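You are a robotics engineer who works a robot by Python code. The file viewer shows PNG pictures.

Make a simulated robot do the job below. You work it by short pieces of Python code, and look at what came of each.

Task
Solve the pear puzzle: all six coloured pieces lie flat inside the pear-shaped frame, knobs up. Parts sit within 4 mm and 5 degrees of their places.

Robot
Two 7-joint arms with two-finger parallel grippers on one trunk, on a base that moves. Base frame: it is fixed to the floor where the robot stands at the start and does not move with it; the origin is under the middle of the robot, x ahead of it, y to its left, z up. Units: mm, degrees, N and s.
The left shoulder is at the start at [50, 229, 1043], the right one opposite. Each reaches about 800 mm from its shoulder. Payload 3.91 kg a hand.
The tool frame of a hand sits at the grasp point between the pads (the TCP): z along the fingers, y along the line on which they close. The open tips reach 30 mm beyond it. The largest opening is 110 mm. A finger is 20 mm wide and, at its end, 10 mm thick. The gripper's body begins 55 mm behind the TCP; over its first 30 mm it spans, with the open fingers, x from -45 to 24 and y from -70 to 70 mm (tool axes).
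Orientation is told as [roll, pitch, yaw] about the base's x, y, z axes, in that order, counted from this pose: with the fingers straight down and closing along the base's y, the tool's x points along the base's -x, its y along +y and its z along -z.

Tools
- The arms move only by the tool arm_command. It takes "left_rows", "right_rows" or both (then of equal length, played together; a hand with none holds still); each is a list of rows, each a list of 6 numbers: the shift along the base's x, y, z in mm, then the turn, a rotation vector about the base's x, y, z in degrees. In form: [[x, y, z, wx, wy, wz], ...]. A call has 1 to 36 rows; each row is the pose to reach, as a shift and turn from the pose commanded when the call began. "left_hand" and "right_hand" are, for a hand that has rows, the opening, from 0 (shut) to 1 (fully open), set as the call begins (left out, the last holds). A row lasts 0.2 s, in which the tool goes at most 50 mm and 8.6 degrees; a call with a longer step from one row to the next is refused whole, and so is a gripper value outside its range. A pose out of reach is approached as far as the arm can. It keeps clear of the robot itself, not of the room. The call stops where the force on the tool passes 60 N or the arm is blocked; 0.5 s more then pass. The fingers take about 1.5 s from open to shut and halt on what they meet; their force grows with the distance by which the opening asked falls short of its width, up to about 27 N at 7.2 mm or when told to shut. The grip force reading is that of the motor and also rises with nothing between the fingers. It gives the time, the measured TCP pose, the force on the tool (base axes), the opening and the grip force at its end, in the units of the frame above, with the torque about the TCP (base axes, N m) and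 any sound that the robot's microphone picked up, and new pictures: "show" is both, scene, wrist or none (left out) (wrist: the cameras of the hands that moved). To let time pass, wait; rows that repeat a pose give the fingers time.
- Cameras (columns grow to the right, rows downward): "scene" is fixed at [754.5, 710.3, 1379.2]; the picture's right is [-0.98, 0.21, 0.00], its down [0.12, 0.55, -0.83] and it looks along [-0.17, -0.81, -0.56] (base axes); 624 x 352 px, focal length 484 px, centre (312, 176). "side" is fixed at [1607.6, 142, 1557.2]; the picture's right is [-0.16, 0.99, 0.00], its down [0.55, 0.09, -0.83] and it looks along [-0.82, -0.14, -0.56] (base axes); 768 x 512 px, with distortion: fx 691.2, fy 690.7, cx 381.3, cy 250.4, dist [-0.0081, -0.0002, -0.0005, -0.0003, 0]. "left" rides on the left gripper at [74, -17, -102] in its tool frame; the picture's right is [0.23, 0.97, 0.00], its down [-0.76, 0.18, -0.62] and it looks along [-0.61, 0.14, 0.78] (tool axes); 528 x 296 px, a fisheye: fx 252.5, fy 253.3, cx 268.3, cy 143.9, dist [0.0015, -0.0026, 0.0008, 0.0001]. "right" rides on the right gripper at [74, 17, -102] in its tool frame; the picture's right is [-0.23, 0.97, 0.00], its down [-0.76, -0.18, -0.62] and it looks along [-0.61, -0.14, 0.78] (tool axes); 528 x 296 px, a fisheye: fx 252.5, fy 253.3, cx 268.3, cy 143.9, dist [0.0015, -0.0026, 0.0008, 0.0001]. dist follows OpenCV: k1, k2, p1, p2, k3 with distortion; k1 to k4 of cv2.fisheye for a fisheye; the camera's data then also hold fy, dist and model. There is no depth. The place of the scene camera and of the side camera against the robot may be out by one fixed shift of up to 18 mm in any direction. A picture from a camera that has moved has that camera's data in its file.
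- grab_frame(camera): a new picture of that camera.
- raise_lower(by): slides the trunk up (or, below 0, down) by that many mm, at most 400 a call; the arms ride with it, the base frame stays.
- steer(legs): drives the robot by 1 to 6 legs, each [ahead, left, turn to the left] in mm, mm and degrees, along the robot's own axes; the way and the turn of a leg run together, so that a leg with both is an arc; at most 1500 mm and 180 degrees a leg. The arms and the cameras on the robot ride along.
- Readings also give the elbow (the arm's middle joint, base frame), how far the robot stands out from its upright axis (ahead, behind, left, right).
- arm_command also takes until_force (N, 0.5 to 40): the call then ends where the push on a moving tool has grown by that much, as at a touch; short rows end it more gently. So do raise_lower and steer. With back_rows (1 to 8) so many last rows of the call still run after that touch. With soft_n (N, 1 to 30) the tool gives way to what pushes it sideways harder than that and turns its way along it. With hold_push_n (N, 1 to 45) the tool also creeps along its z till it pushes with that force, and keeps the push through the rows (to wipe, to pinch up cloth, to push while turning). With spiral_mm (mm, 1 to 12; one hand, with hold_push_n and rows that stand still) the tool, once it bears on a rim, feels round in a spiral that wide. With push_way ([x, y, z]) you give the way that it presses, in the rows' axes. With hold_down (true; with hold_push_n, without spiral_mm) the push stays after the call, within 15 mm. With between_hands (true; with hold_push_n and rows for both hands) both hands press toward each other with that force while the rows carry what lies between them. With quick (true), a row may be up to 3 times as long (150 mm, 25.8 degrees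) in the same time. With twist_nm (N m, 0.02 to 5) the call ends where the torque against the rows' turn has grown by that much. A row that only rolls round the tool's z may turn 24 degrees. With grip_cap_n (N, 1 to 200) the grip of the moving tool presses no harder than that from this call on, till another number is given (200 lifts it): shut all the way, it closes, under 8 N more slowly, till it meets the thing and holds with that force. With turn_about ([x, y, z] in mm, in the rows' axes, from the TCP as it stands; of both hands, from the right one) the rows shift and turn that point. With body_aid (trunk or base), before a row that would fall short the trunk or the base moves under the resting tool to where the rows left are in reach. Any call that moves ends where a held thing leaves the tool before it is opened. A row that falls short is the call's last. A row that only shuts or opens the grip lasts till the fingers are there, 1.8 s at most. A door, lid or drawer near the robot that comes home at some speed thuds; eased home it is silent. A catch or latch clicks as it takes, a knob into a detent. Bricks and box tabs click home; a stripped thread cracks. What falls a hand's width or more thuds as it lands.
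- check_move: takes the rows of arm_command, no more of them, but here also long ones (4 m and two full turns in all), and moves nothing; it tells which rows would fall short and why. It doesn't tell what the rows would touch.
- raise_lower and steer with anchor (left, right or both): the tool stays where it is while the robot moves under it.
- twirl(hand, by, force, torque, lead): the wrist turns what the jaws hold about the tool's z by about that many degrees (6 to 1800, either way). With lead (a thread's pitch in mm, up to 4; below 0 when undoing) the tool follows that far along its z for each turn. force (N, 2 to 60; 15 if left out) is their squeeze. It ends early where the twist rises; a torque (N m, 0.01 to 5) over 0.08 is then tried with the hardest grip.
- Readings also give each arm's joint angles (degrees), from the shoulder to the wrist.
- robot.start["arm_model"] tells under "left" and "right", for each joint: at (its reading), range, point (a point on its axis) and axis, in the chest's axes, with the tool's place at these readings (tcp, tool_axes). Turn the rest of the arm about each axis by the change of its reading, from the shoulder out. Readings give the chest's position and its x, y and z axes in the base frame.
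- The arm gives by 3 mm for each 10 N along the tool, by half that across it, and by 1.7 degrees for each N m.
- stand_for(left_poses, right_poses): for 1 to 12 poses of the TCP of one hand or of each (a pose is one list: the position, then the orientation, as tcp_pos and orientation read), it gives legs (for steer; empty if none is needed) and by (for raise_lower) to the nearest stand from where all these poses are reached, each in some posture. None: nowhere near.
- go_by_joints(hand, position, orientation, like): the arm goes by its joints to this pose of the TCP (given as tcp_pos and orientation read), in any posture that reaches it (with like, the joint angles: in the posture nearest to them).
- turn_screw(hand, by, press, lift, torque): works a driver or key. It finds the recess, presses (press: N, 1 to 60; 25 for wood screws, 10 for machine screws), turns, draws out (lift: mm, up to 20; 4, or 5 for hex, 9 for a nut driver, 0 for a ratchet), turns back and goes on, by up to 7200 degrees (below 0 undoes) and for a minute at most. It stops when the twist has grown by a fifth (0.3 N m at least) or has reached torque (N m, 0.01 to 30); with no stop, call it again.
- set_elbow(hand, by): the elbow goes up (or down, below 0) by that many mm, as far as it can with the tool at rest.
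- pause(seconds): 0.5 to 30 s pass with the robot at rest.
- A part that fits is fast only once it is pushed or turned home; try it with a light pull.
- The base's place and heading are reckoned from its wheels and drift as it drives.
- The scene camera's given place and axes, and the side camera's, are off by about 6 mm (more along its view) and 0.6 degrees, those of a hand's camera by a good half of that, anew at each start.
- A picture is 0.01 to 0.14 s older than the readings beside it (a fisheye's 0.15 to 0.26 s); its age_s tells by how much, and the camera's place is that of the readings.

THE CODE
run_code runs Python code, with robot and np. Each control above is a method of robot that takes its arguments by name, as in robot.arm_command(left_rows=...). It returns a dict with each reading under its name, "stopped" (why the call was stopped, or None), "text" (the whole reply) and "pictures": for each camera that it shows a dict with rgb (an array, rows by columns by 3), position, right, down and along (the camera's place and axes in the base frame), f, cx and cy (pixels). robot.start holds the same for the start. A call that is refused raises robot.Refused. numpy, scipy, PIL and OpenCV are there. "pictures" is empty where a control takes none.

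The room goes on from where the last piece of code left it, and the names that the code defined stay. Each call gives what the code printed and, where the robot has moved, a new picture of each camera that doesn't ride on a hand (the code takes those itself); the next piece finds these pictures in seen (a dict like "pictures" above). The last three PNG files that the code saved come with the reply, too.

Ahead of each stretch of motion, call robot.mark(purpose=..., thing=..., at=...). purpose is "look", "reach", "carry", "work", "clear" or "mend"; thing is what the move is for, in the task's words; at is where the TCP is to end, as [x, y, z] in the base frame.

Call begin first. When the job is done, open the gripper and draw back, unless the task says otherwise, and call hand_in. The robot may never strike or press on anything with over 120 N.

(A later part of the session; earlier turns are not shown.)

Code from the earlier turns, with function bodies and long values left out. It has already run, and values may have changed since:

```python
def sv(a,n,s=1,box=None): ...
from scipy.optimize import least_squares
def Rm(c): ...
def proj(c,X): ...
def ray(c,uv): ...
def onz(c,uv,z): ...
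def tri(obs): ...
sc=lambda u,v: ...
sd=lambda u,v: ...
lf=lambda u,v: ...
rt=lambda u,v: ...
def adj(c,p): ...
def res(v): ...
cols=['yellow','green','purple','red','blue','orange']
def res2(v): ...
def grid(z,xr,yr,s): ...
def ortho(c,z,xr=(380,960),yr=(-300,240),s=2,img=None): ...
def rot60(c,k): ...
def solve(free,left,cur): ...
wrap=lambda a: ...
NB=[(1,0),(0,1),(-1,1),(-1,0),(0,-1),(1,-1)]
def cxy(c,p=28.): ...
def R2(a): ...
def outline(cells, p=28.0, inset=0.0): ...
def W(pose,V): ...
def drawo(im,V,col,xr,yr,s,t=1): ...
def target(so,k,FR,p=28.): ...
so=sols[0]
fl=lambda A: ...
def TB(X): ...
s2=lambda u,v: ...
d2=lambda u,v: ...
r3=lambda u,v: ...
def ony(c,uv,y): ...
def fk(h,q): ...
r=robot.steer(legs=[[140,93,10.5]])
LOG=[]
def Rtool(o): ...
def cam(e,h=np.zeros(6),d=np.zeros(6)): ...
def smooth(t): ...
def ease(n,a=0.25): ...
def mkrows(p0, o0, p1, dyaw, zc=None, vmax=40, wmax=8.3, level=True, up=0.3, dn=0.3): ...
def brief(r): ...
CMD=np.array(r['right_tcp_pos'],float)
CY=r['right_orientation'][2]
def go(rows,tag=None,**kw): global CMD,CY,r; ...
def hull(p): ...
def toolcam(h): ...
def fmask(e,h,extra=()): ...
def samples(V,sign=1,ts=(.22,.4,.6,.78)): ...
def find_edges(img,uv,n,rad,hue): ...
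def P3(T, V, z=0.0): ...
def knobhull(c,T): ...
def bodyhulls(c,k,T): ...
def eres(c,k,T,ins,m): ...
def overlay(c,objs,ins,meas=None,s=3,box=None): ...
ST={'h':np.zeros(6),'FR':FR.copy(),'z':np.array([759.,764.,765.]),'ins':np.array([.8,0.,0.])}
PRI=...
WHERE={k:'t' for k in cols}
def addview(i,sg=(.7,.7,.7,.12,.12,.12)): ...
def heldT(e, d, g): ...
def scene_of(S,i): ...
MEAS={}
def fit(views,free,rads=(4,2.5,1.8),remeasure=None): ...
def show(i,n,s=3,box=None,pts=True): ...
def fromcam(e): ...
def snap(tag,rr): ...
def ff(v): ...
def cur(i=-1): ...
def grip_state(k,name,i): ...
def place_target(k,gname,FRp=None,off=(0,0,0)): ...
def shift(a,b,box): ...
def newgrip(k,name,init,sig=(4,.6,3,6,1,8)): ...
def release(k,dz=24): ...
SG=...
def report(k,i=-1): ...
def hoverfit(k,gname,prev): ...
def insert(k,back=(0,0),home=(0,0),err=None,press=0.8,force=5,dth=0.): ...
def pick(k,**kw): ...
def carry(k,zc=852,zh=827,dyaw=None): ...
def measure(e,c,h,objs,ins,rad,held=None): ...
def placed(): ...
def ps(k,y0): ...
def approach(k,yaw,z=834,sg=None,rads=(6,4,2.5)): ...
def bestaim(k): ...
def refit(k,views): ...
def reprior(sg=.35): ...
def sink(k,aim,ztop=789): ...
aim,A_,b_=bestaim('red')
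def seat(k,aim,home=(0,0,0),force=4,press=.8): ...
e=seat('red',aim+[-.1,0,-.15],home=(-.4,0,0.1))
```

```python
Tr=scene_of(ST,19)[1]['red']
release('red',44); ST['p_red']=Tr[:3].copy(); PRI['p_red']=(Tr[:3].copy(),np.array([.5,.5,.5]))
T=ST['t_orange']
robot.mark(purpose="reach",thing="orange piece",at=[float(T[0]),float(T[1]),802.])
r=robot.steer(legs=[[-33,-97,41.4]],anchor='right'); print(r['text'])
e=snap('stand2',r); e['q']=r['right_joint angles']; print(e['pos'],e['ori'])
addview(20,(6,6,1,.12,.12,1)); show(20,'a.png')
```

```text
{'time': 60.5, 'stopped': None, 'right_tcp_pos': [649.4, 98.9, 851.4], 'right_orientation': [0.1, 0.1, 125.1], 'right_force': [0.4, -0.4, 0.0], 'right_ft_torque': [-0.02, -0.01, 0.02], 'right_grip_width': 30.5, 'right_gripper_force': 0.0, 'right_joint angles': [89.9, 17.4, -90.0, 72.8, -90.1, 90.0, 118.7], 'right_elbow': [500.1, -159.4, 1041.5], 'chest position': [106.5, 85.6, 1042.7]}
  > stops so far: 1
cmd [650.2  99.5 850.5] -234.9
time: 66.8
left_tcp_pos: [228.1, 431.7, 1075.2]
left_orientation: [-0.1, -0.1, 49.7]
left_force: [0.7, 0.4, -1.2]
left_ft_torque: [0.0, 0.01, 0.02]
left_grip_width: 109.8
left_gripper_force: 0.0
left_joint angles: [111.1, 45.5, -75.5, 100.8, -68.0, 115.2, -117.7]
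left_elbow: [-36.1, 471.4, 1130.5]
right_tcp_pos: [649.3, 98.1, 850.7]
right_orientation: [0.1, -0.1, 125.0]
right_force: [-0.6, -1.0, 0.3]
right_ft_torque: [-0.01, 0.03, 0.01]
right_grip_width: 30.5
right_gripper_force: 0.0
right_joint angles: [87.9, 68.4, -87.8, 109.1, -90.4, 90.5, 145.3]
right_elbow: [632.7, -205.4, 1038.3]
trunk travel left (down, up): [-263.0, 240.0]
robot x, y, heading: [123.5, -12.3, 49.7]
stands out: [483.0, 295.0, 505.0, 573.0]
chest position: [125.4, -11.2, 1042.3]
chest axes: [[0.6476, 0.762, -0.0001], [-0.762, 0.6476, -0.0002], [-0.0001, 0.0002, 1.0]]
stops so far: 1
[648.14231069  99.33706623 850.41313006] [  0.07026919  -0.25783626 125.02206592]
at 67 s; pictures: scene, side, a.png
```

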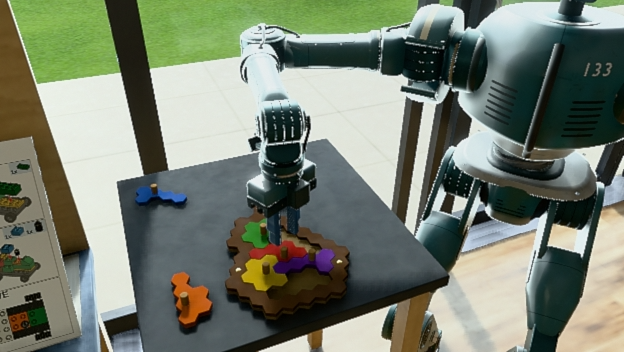

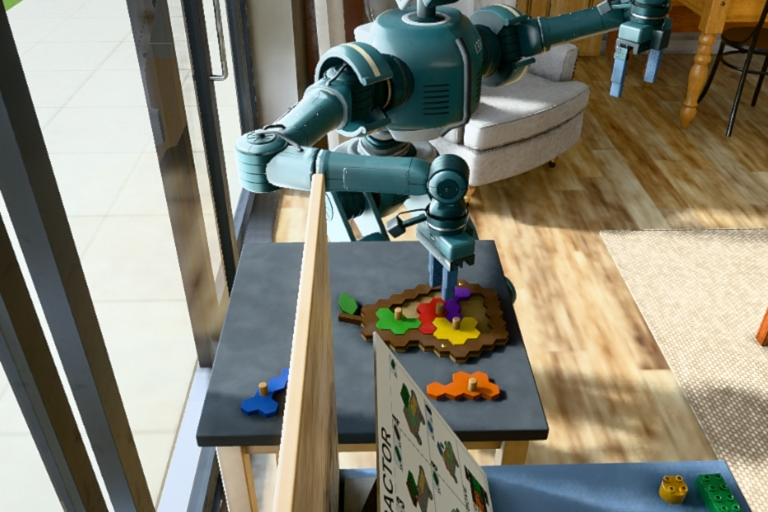

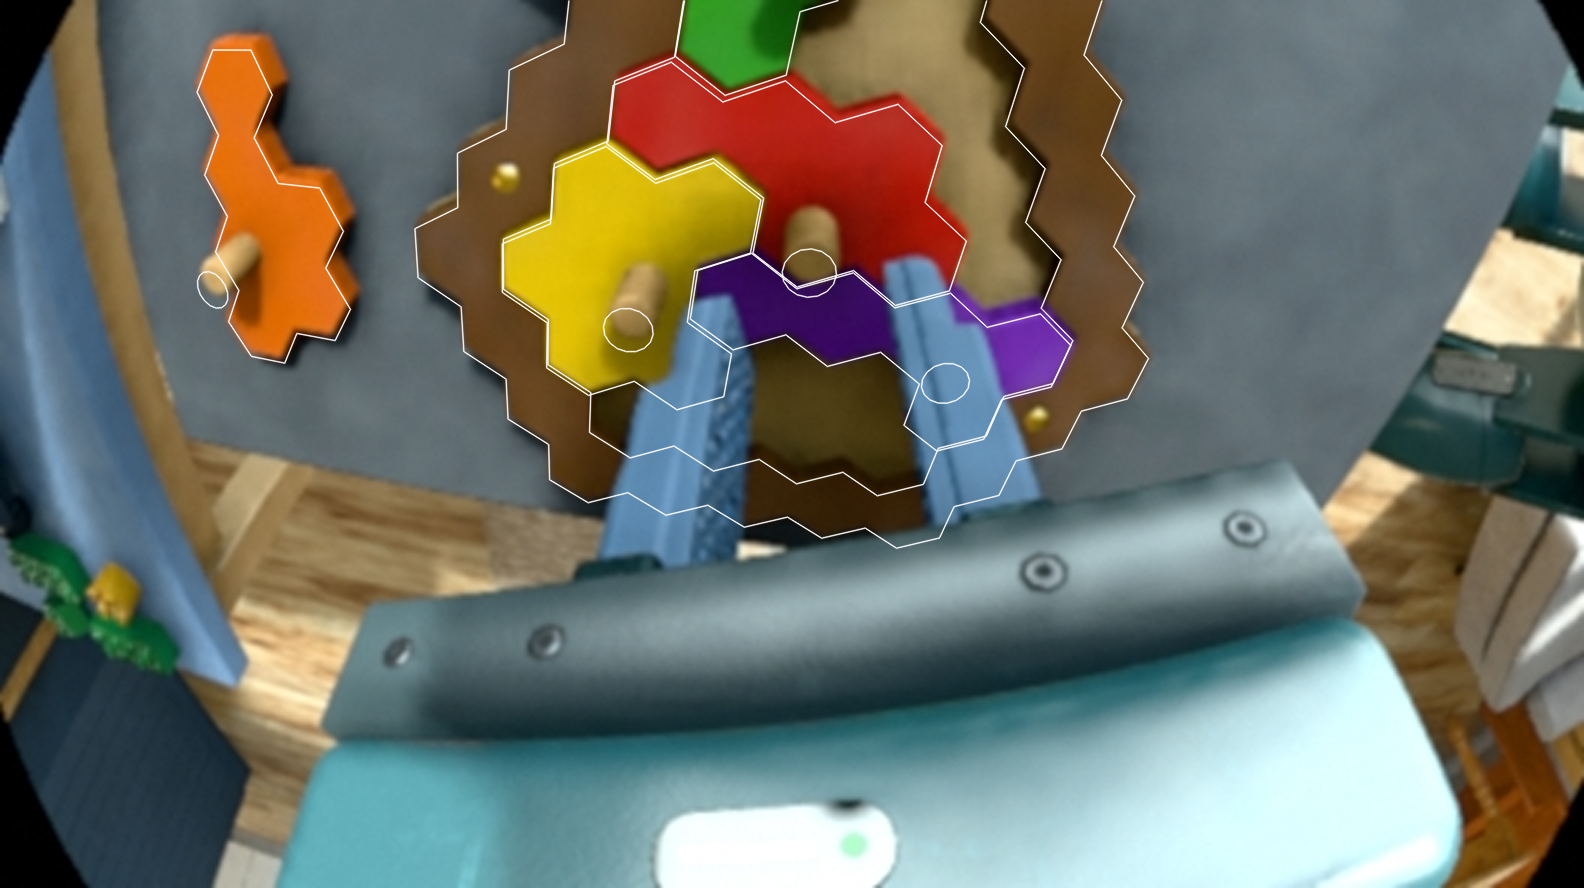

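```python
reprior(); fit([20],['d20']+['p_'+m for m in cols if WHERE[m]=='p'],rads=(4,2.5,2)); placed()
CMD=cur()[0].copy(); CY=CY+wrap(cur()[1][2]-CY)
SG=(1.5,1.5,1.2,.12,.12,.2)
if approach('orange',-162) and pick('orange'): carry('orange',zc=855)
```

```text
d20 [ 0.19  1.98 -0.26 -0.17  0.06  0.31] +- [0.14 0.16 0.11 0.08 0.06 0.05]
p_yellow [685.92 131.87  10.2 ] +- [0.12 0.13 0.18]
p_green [675.74  30.76 250.2 ] +- [0.21 0.18 0.32]
p_purple [603.46 116.7    9.96] +- [0.2  0.19 0.22]
p_red [649.41 100.32 130.5 ] +- [0.15 0.16 0.21]
20 stand2 {'fin': (31, 0.12), 'fout': (91, 0.12), 'yellow': (48, 0.13), 'green': (15, 0.18), 'purple': (32, 0.36), 'red': (40, 0.38), 'orange': (64, 0.13)}
yellow off (frame axes) [0.26 0.46] -0.24
green off (frame axes) [-0.06 -0.13] -0.24
purple off (frame axes) [0.42 0.48] -0.48
red off (frame axes) [0.65 0.29] 0.06
12 every row is in reach
{'time': 69.7, 'stopped': None, 'right_tcp_pos': [821.9, 163.5, 834.3], 'right_orientation': [0.1, -0.3, -162.3], 'right_force': [0.8, 0.0, -0.1], 'right_ft_torque': [-0.02, -0.01, 0.02], 'right_grip_width': 30.5, 'right_gripper_force': 0.1, 'right_joint angles': [86.6, 44.6, -86.9, 51.3, -92.3, 89.4, 38.7], 'right_elbow': [639.7, -74.3, 1026.3], 'chest position': [125.5, -11.4, 1042.3]}
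  > stops so far: 1
cmd [819.7 166.3 834. ] -162.0
snap [819.61908811 162.56340132 833.02622122] [   0.2967795    -0.39393688 -162.53385513] [  74.8   17.  -103.5] [-0.6061 -0.1417  0.7827]
d21 [-1.42  5.06  0.37  0.07 -0.01  0.45] +- [0.21 0.14 0.33 0.07 0.11 0.07]
21 orange_pre {'fout': (15, 0.1), 'blue': (19, 0.21), 'orange': (56, 0.21)}
t_orange [819.73 166.31 -81.42] +- [0.07 0.07 0.07]
d2 [-0.7  -0.12  1.39 -0.1  -0.04  0.03] +- [0.1  0.12 0.15 0.05 0.05 0.03]
d3 [-0.18 -0.86 -0.56 -0.01  0.03  0.06] +- [0.2  0.28 0.38 0.08 0.06 0.06]
d4 [ 0.61  0.25  1.48 -0.13 -0.16  0.04] +- [0.09 0.11 0.08 0.03 0.07 0.02]
d5 [-0.03 -0.89 -1.94 -0.14  0.02 -0.09] +- [0.09 0.11 0.09 0.03 0.07 0.02]
d9 [-0.6   0.51  0.51  0.03  0.05  0.06] +- [0.11 0.11 0.09 0.08 0.05 0.04]
d10 [-0.35 -0.15 -0.19 -0.04 -0.07 -0.02] +- [0.09 0.09 0.07 0.08 0.04 0.04]
d13 [ 1.48  0.07 -0.16 -0.02 -0.1  -0.02] +- [0.11 0.15 0.13 0.07 0.06 0.04]
d14 [-1.12  0.32 -0.47 -0.03 -0.12  0.03] +- [0.08 0.11 0.12 0.07 0.05 0.04]
d17 [-0.48  0.04  1.44 -0.13  0.05  0.05] +- [0.09 0.12 0.09 0.07 0.05 0.04]
d18 [ 0.09 -0.9   2.13 -0.09  0.03 -0.02] +- [0.08 0.11 0.09 0.07 0.05 0.04]
d19 [ 0.41 -0.06  0.66 -0.16  0.02 -0.03] +- [0.07 0.1  0.09 0.07 0.05 0.04]
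d20 [ 0.17  1.97 -0.23 -0.17  0.04  0.3 ] +- [0.11 0.13 0.1  0.07 0.05 0.04]
d21 [-1.34  5.06  0.38  0.07 -0.    0.45] +- [0.22 0.15 0.33 0.07 0.11 0.07]
19 red_in {'fin': (29, 0.23), 'fout': (72, 0.18), 'yellow': (36, 0.17), 'green': (12, 0.32), 'purple': (21, 0.48), 'red': (50, 0.17), 'orange': (71, 0.15)}
20 stand2 {'fin': (31, 0.14), 'fout': (91, 0.12), 'yellow': (48, 0.13), 'green': (15, 0.18), 'purple': (32, 0.36), 'red': (40, 0.39), 'orange': (64, 0.12)}
21 orange_pre {'fout': (15, 0.11), 'blue': (19, 0.18), 'orange': (56, 0.18)}
(array([818.27443085, 167.62272721, 833.40736078]), array([   0.22906874,   -0.36870739, -162.08018732]))
{'time': 71.1, 'stopped': None, 'right_tcp_pos': [822.7, 162.0, 803.6], 'right_orientation': [-0.2, -0.1, -162.5], 'right_force': [0.3, 0.6, 0.5], 'right_ft_torque': [-0.01, -0.01, 0.0], 'right_grip_width': 30.5, 'right_gripper_force': 0.2, 'right_joint angles': [83.4, 44.5, -86.9, 50.6, -92.5, 85.8, 38.2], 'right_elbow': [637.9, -72.9, 1017.1], 'chest position': [125.5, -11.4, 1042.3]}
  > stops so far: 1
cmd [821.1 165.  802.8] -162.0
{'time': 71.8, 'stopped': None, 'right_tcp_pos': [822.5, 161.9, 803.4], 'right_orientation': [0.1, 0.3, -162.5], 'right_force': [0.2, -0.4, -0.1], 'right_ft_torque': [0.0, -0.01, 0.03], 'right_grip_width': 11.7, 'right_gripper_force': 27.3, 'right_joint angles': [83.4, 44.7, -87.1, 51.4, -92.9, 85.5, 38.8], 'right_elbow': [637.6, -77.5, 1020.7], 'chest position': [125.5, -11.3, 1042.3]}
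  > left_mean force: [0.02, -0.17, -0.08]
  > right_mean force: [0.05, -0.01, -0.2]
  > stops so far: 1
cmd [821.1 165.  802.8] -162.0
snap [821.73982059 160.59335986 802.95847538] [   0.1394661     0.30494358 -162.51855792] [  74.8   17.  -103.5] [-0.6061 -0.1417  0.7826]
d22 [ 0.58  0.26 -0.53  0.03 -0.    0.05] +- [1.07 1.37 1.09 0.12 0.12 0.18]
g0_orange [ 0.25 -0.11 80.85 32.03  0.09  0.04] +- [0.19 0.12 0.19 0.28 0.26 0.27]
22 orange_grip {'blue': (6, 0.86), 'orange': (52, 0.16)}
17 every row is in reach
{'time': 75.5, 'stopped': None, 'right_tcp_pos': [624.6, 170.8, 828.7], 'right_orientation': [-0.3, -0.1, -70.4], 'right_force': [-1.1, -0.2, -0.9], 'right_ft_torque': [0.01, -0.01, -0.01], 'right_grip_width': 11.6, 'right_gripper_force': 27.1, 'right_joint angles': [86.4, 54.8, -89.7, 102.5, -92.5, 87.9, -12.2], 'right_elbow': [639.7, -127.1, 1032.9], 'chest position': [125.5, -11.4, 1042.7]}
  > stops so far: 1
cmd [620.9 172.9 827.4] -69.9
snap [623.22691464 169.68387195 828.43348358] [ -0.13566016  -0.1503292  -70.39082567] [  74.8   17.  -103.5] [-0.6061 -0.1417  0.7826]
d23 [-2.02  3.11  1.85 -0.03 -0.01  0.34] +- [0.16 0.14 0.15 0.1  0.09 0.06]
g1_orange [-0.64  0.06 80.68 33.11  0.03  1.15] +- [0.21 0.15 0.24 0.37 0.33 0.5 ]
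23 orange_hover {'fin': (12, 0.44), 'fout': (79, 0.17), 'yellow': (24, 0.3), 'purple': (31, 0.43), 'orange': (51, 0.37)}
piece [621.44 172.09  10.62 797.18   0.87   0.43] error [-0.44  3.17  0.18] tcp [array([621.2 , 172.79, 830.29]), array([ -0.13,  -0.18, -70.05])]
at 76 s; pictures: scene, side, c.png, a.png, b.png
```

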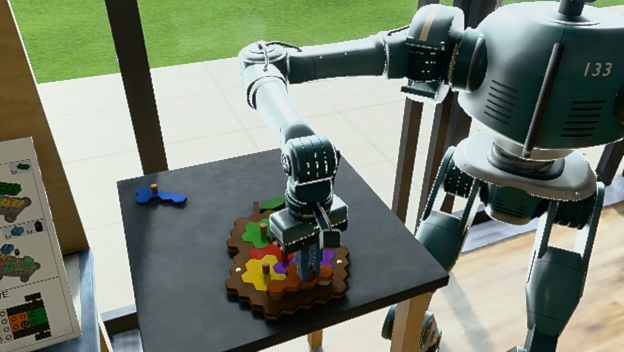

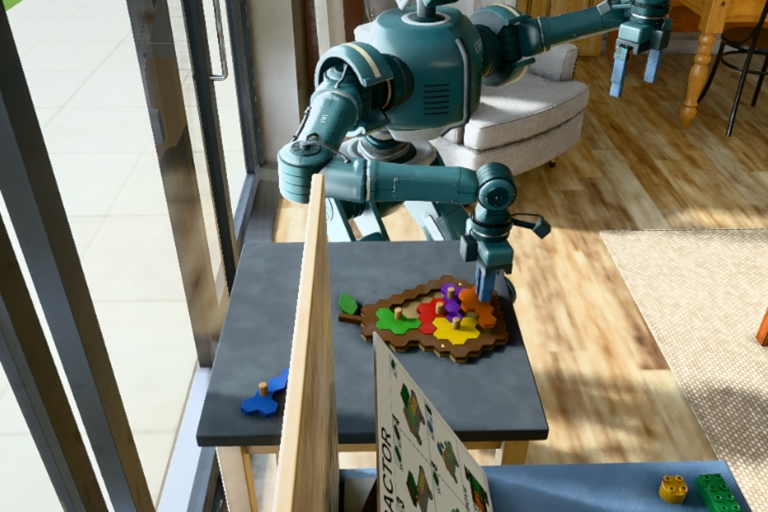

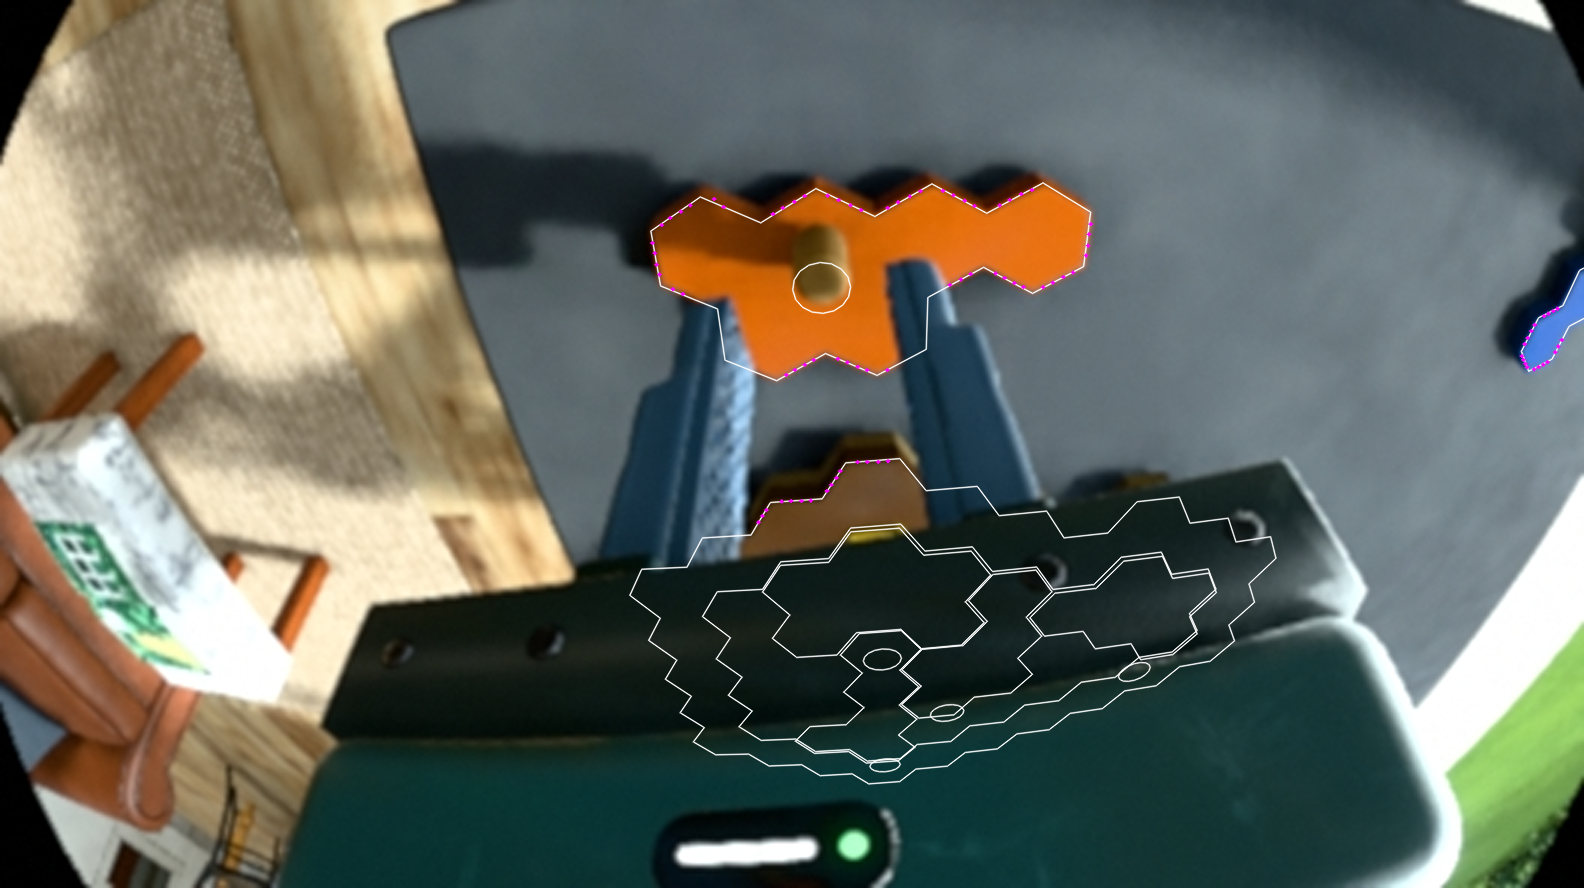

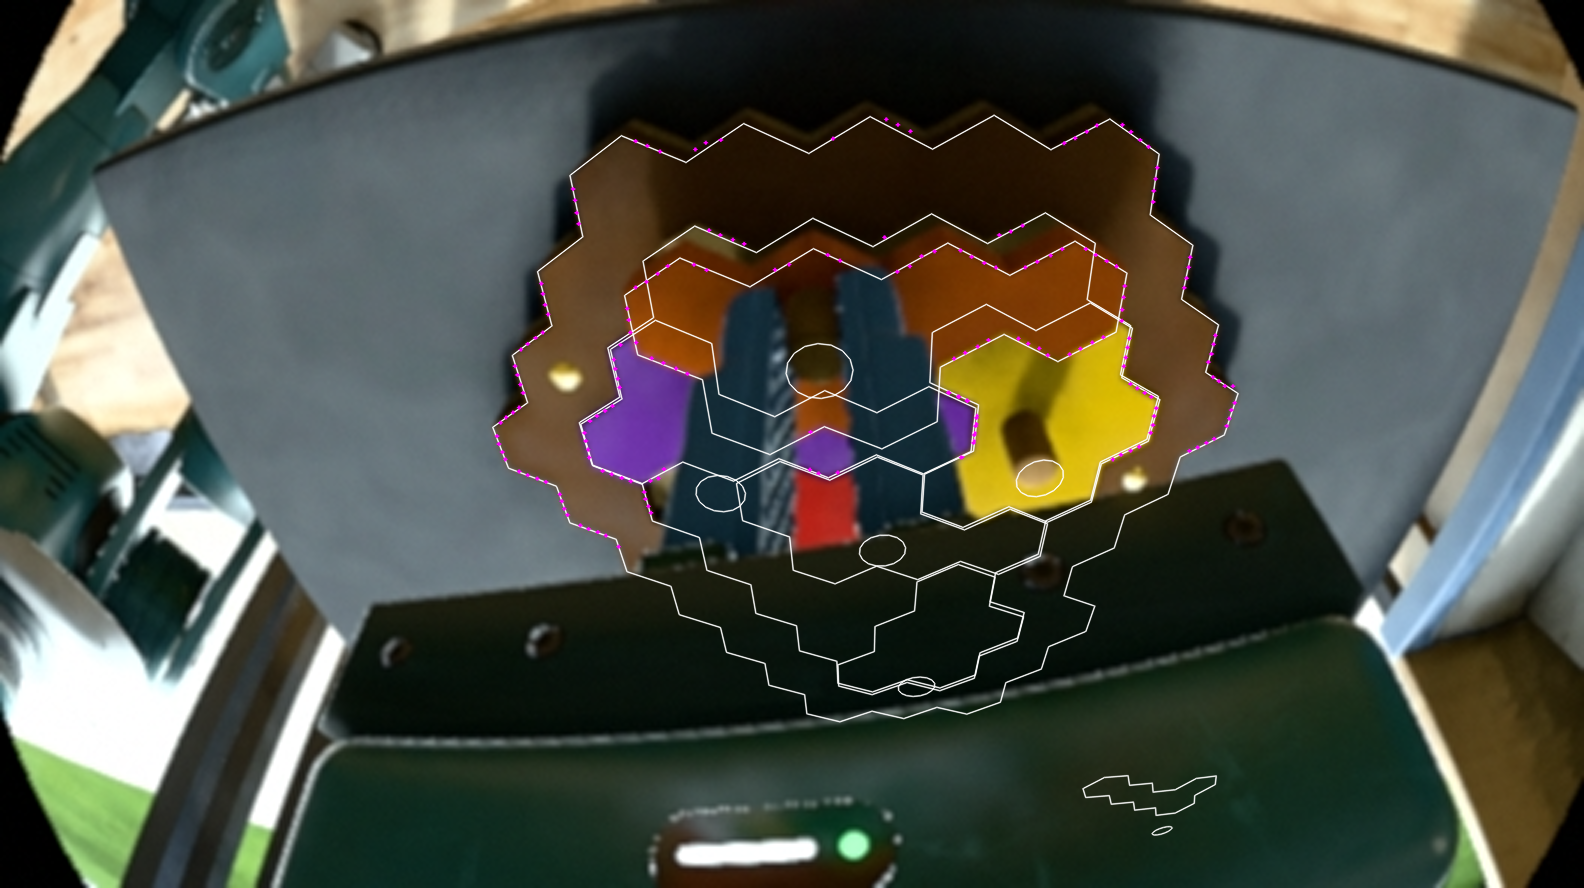

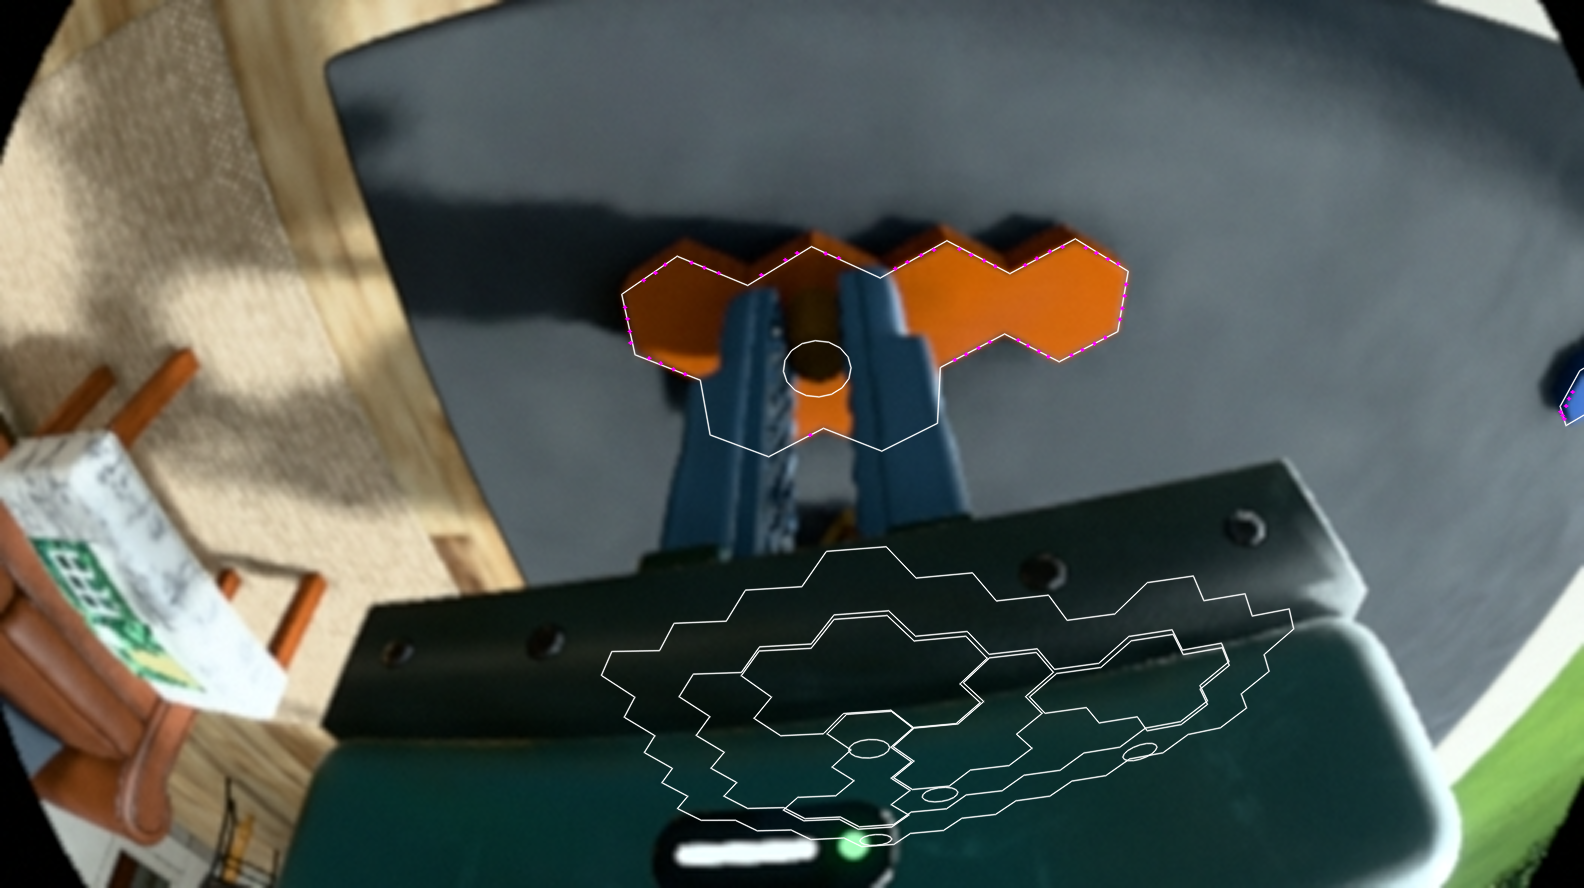

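```python
def denoise(e,n=5):
    A=[e['c']['rgb'].astype(float)]+[robot.grab_frame(camera='right')['pictures']['right']['rgb'].astype(float) for _ in range(n)]
    e['c']=dict(e['c']); e['c']['rgb']=np.round(np.mean(A,0)).astype(np.uint8)
denoise(LOG[23])
PRI['g0_orange']=(np.array([.15,0,80.85,32.15,0,0]),np.array([.2,.3,.3,.2,.2,.2]))
for i in (22,23): PRI['d%d'%i]=(np.array([-1.5,3.2 if i==23 else 5,.5,0,0,.38]),np.array(SG))
ST['d22']=PRI['d22'][0].copy()
reprior(.15); refit('orange',[22,23]); aim,A_,b_=bestaim('orange')
e=sink('orange',aim); denoise(e); hoverfit('orange','g2','g0'); PRI['d24']=PRI['d23']; refit('orange',[22,23,24]); aim,A_,b_=bestaim('orange')
def showb(i,n,s,box,g=.6):
    c,o,ins,held=scene_of(ST,i); c=dict(c); c['rgb']=(255*(c['rgb']/255.)**g).astype(np.uint8); sv(overlay(c,o,ins,None,s,box),n); return c['rgb']
sv(showb(24,'a.png',6,(160,30,420,190)),'b.png',6,(160,30,420,190))
```

```text
d22 [-1.5   5.    0.5  -0.    0.    0.38] +- [1.5  1.5  1.2  0.12 0.12 0.2 ]
d23 [-2.07  3.04  1.79 -0.03 -0.04  0.37] +- [0.16 0.14 0.15 0.1  0.09 0.06]
g0_orange [ 0.04 -0.07 80.84 32.24  0.03  0.14] +- [0.1  0.09 0.13 0.15 0.17 0.19]
p_yellow [685.82 131.72  10.19] +- [0.12 0.13 0.14]
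p_green [675.74  30.76 250.2 ] +- [0.15 0.15 0.15]
p_purple [603.62 116.63  10.03] +- [0.12 0.13 0.14]
p_red [649.41 100.32 130.5 ] +- [0.15 0.15 0.15]
22 orange_grip {'orange': (52, 0.16)}
23 orange_hover {'fin': (11, 0.32), 'fout': (80, 0.15), 'yellow': (24, 0.19), 'purple': (30, 0.36), 'orange': (52, 0.63)}
piece [621.06 172.61  10.82 797.98  -0.08   0.05] error [-0.83  3.69  0.38] tcp [array([621.15, 172.72, 830.22]), array([ -0.11,  -0.19, -70.02])]
yellow off (frame axes) [0.14 0.33] -0.24
green off (frame axes) [-0.06 -0.13] -0.24
purple off (frame axes) [0.57 0.38] -0.41
red off (frame axes) [0.65 0.29] 0.06
aim [ 0.21 -0.05 -0.07] least gap 0.31 at nominal 0.25
{'time': 76.4, 'stopped': None, 'right_tcp_pos': [622.8, 166.5, 820.1], 'right_orientation': [-0.3, -0.1, -70.9], 'right_force': [0.0, -0.9, 0.1], 'right_ft_torque': [0.0, -0.04, 0.02], 'right_grip_width': 11.6, 'right_gripper_force': 26.8, 'right_joint angles': [85.4, 55.4, -90.1, 103.0, -93.3, 87.0, -11.8], 'right_elbow': [639.5, -134.1, 1026.3], 'chest position': [125.5, -11.4, 1042.7]}
  > stops so far: 1
cmd [621.9 169.1 818.4] -70.4
snap [622.17788399 166.48154672 818.91372288] [ -0.24534365  -0.18617568 -70.90199911] [  74.8   17.  -103.5] [-0.6061 -0.1417  0.7827]
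d24 [-0.23  2.91  2.08 -0.01 -0.    0.72] +- [0.13 0.12 0.13 0.09 0.08 0.06]
g2_orange [-0.5  -0.04 80.77 32.96 -0.04  0.91] +- [0.21 0.14 0.22 0.36 0.32 0.46]
24 orange_low {'fin': (4, 0.15), 'fout': (82, 0.17), 'yellow': (25, 0.12), 'purple': (32, 0.29), 'orange': (51, 0.3)}
piece [621.99 168.76  10.59 788.03   0.57   0.51] error [ 0.11 -0.16  0.15] tcp [array([621.95, 169.39, 820.99]), array([ -0.25,  -0.2 , -70.18])]
d22 [-1.5   5.    0.5  -0.   -0.    0.38] +- [1.5  1.5  1.2  0.12 0.12 0.2 ]
d23 [-2.07  3.02  1.77 -0.03 -0.05  0.37] +- [0.16 0.14 0.15 0.1  0.08 0.06]
d24 [-0.27  2.88  2.08 -0.02 -0.03  0.77] +- [0.13 0.12 0.14 0.09 0.08 0.06]
g0_orange [-0.05 -0.06 80.83 32.3   0.01  0.26] +- [0.09 0.08 0.12 0.14 0.16 0.18]
p_yellow [685.79 131.65  10.16] +- [0.1  0.11 0.13]
p_green [675.74  30.76 250.2 ] +- [0.15 0.15 0.15]
p_purple [603.7  116.6   10.09] +- [0.09 0.11 0.13]
p_red [649.41 100.32 130.5 ] +- [0.15 0.15 0.15]
22 orange_grip {'orange': (52, 0.18)}
23 orange_hover {'fin': (11, 0.32), 'fout': (80, 0.16), 'yellow': (24, 0.18), 'purple': (30, 0.29), 'orange': (52, 0.59)}
24 orange_low {'fin': (4, 0.15), 'fout': (82, 0.14), 'yellow': (25, 0.07), 'purple': (32, 0.25), 'orange': (51, 0.43)}
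piece [621.79 169.14  10.7  788.69  -0.03   0.21] error [-0.09  0.22  0.26] tcp [array([621.9 , 169.36, 820.99]), array([ -0.22,  -0.21, -70.14])]
yellow off (frame axes) [0.1  0.27] -0.28
green off (frame axes) [-0.06 -0.13] -0.24
purple off (frame axes) [0.64 0.34] -0.35
red off (frame axes) [0.65 0.29] 0.06
aim [ 0.22 -0.07 -0.06] least gap 0.34 at nominal 0.26
at 76 s; pictures: scene, side, a.png, b.png
```

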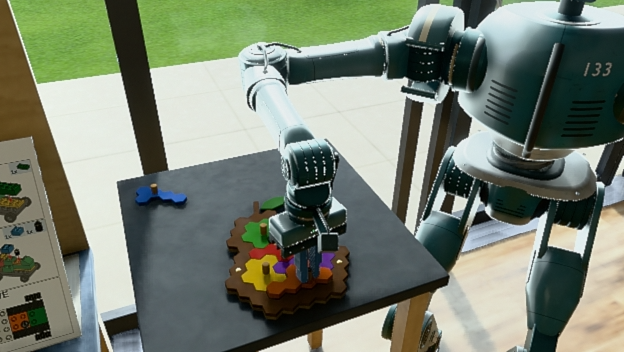

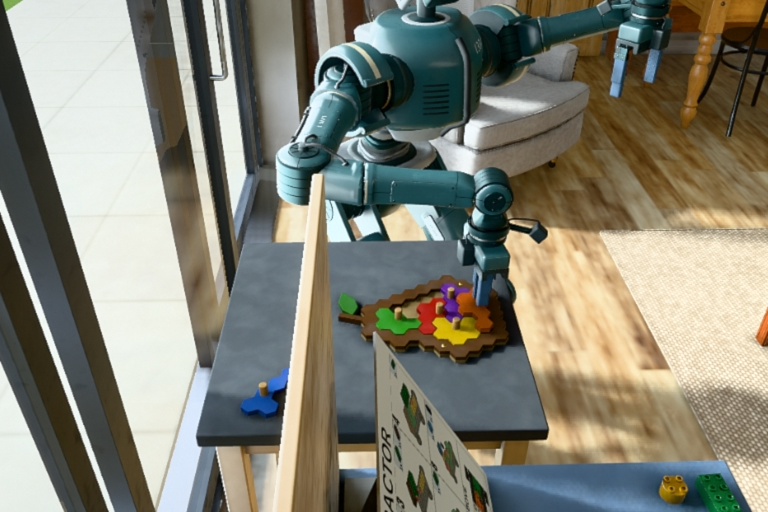

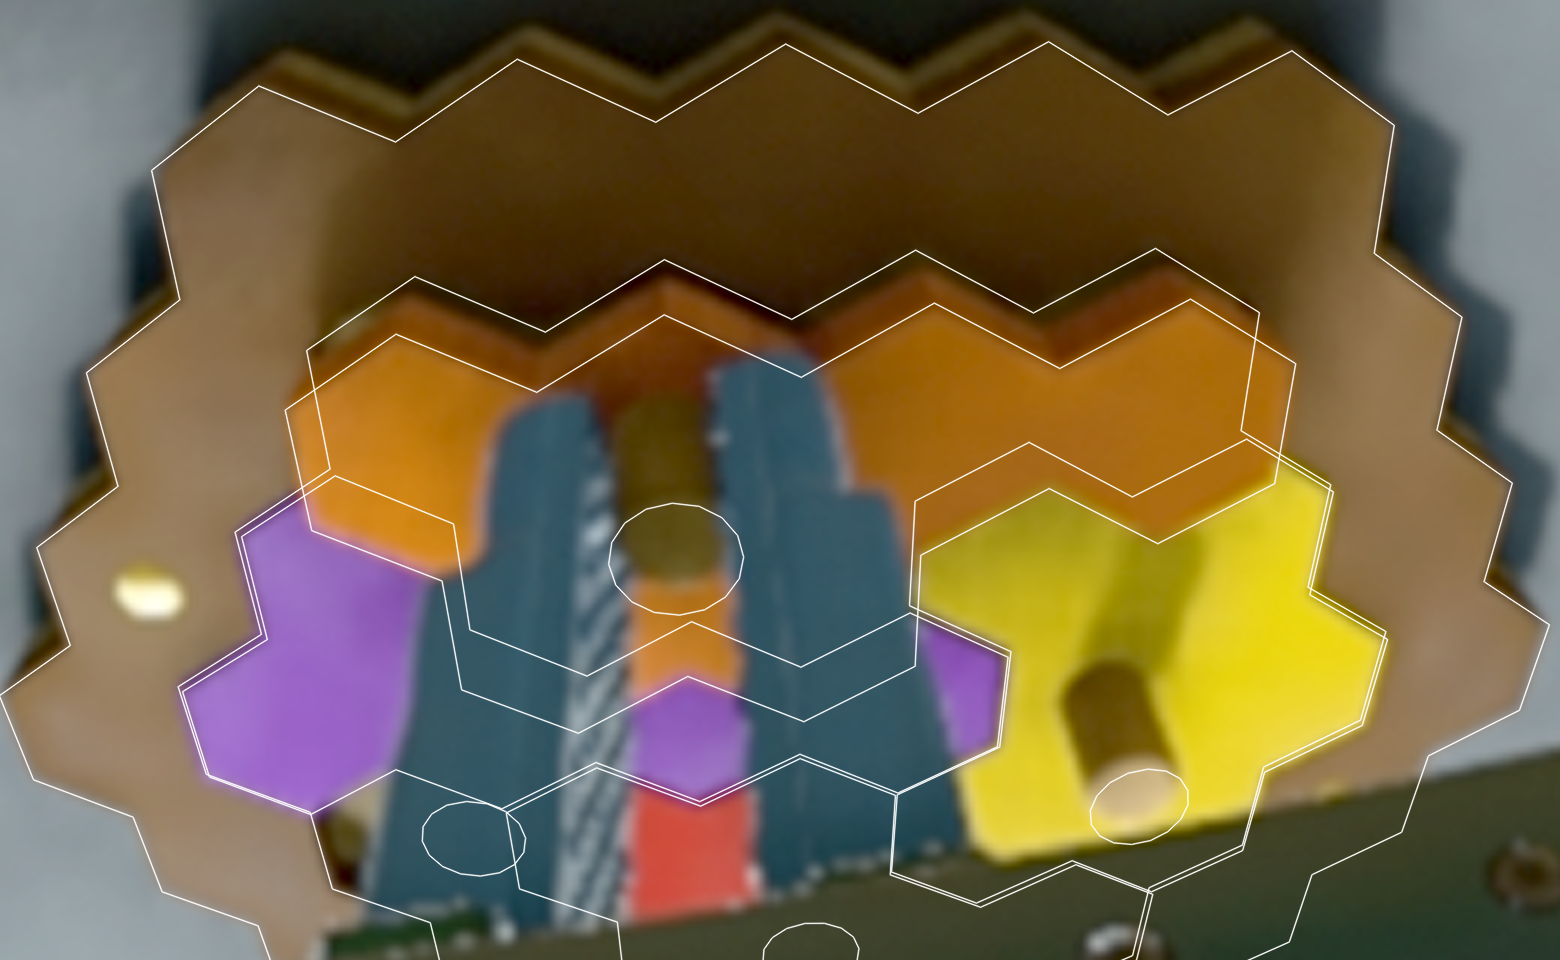

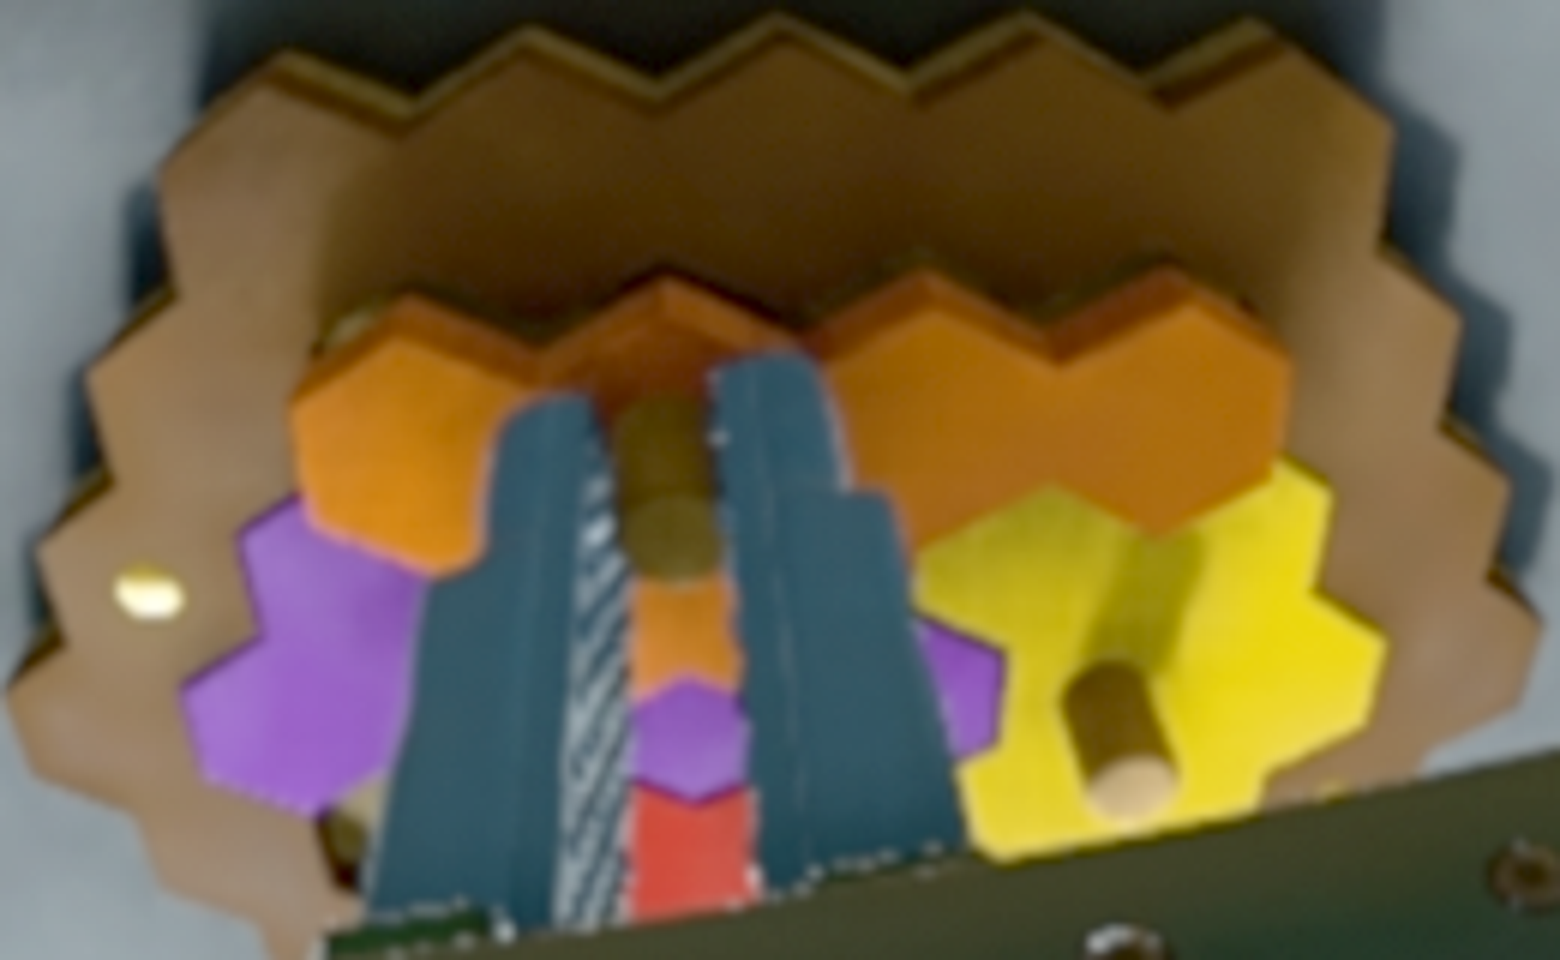

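```python
e=seat('orange',(.05,.15,.08),home=(.05,.15,.08)); denoise(e)
hoverfit('orange','g3','g0'); sv(showb(25,'a.png',6,(160,30,420,190)),'b.png',6,(160,30,420,190))
```

```text
{'time': 78.3, 'stopped': "stopped in row 6 (right hand): the force on the tool changed by as much as was asked; the commanded pose now lies on the row's line, as far along as the tool got", 'right_tcp_pos': [622.8, 166.8, 809.8], 'right_orientation': [-0.2, -0.1, -71.0], 'right_force': [0.3, -0.7, 0.7], 'right_ft_torque': [0.0, -0.03, -0.03], 'right_grip_width': 11.6, 'right_gripper_force': 26.9, 'right_joint angles': [84.3, 55.3, -90.4, 102.8, -94.2, 85.8, -11.8], 'right_elbow': [642.7, -133.5, 1021.7], 'chest position': [125.4, -11.4, 1042.6]}
  > stops so far: 1
  > stopped in row 6 (right hand): the force on the tool changed by as much as was asked; the commanded pose now lies on the row's line, as far along as the tool got
cmd [622.8 166.8 809.8] -71.0
snap [623.38190359 164.72296493 809.50904394] [ -0.16038385  -0.12597539 -70.98091002] [  74.8   17.  -103.5] [-0.6061 -0.1416  0.7826]
d25 [-1.46  3.95 -0.72  0.01  0.01  0.35] +- [0.11 0.1  0.13 0.1  0.08 0.05]
g3_orange [-0.27  0.   80.59 32.55  0.13 -0.09] +- [0.2  0.13 0.21 0.32 0.31 0.47]
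25 orange_in {'fout': (82, 0.14), 'yellow': (22, 0.53), 'purple': (33, 0.35), 'orange': (53, 0.26)}
piece [621.94 168.32   9.96 776.24  -0.21  -0.03] error [ 0.06 -0.6  -0.47] tcp [array([621.92, 168.67, 808.79]), array([ -0.17,  -0.12, -70.63])]
at 78 s; pictures: scene, side, a.png, b.png
```

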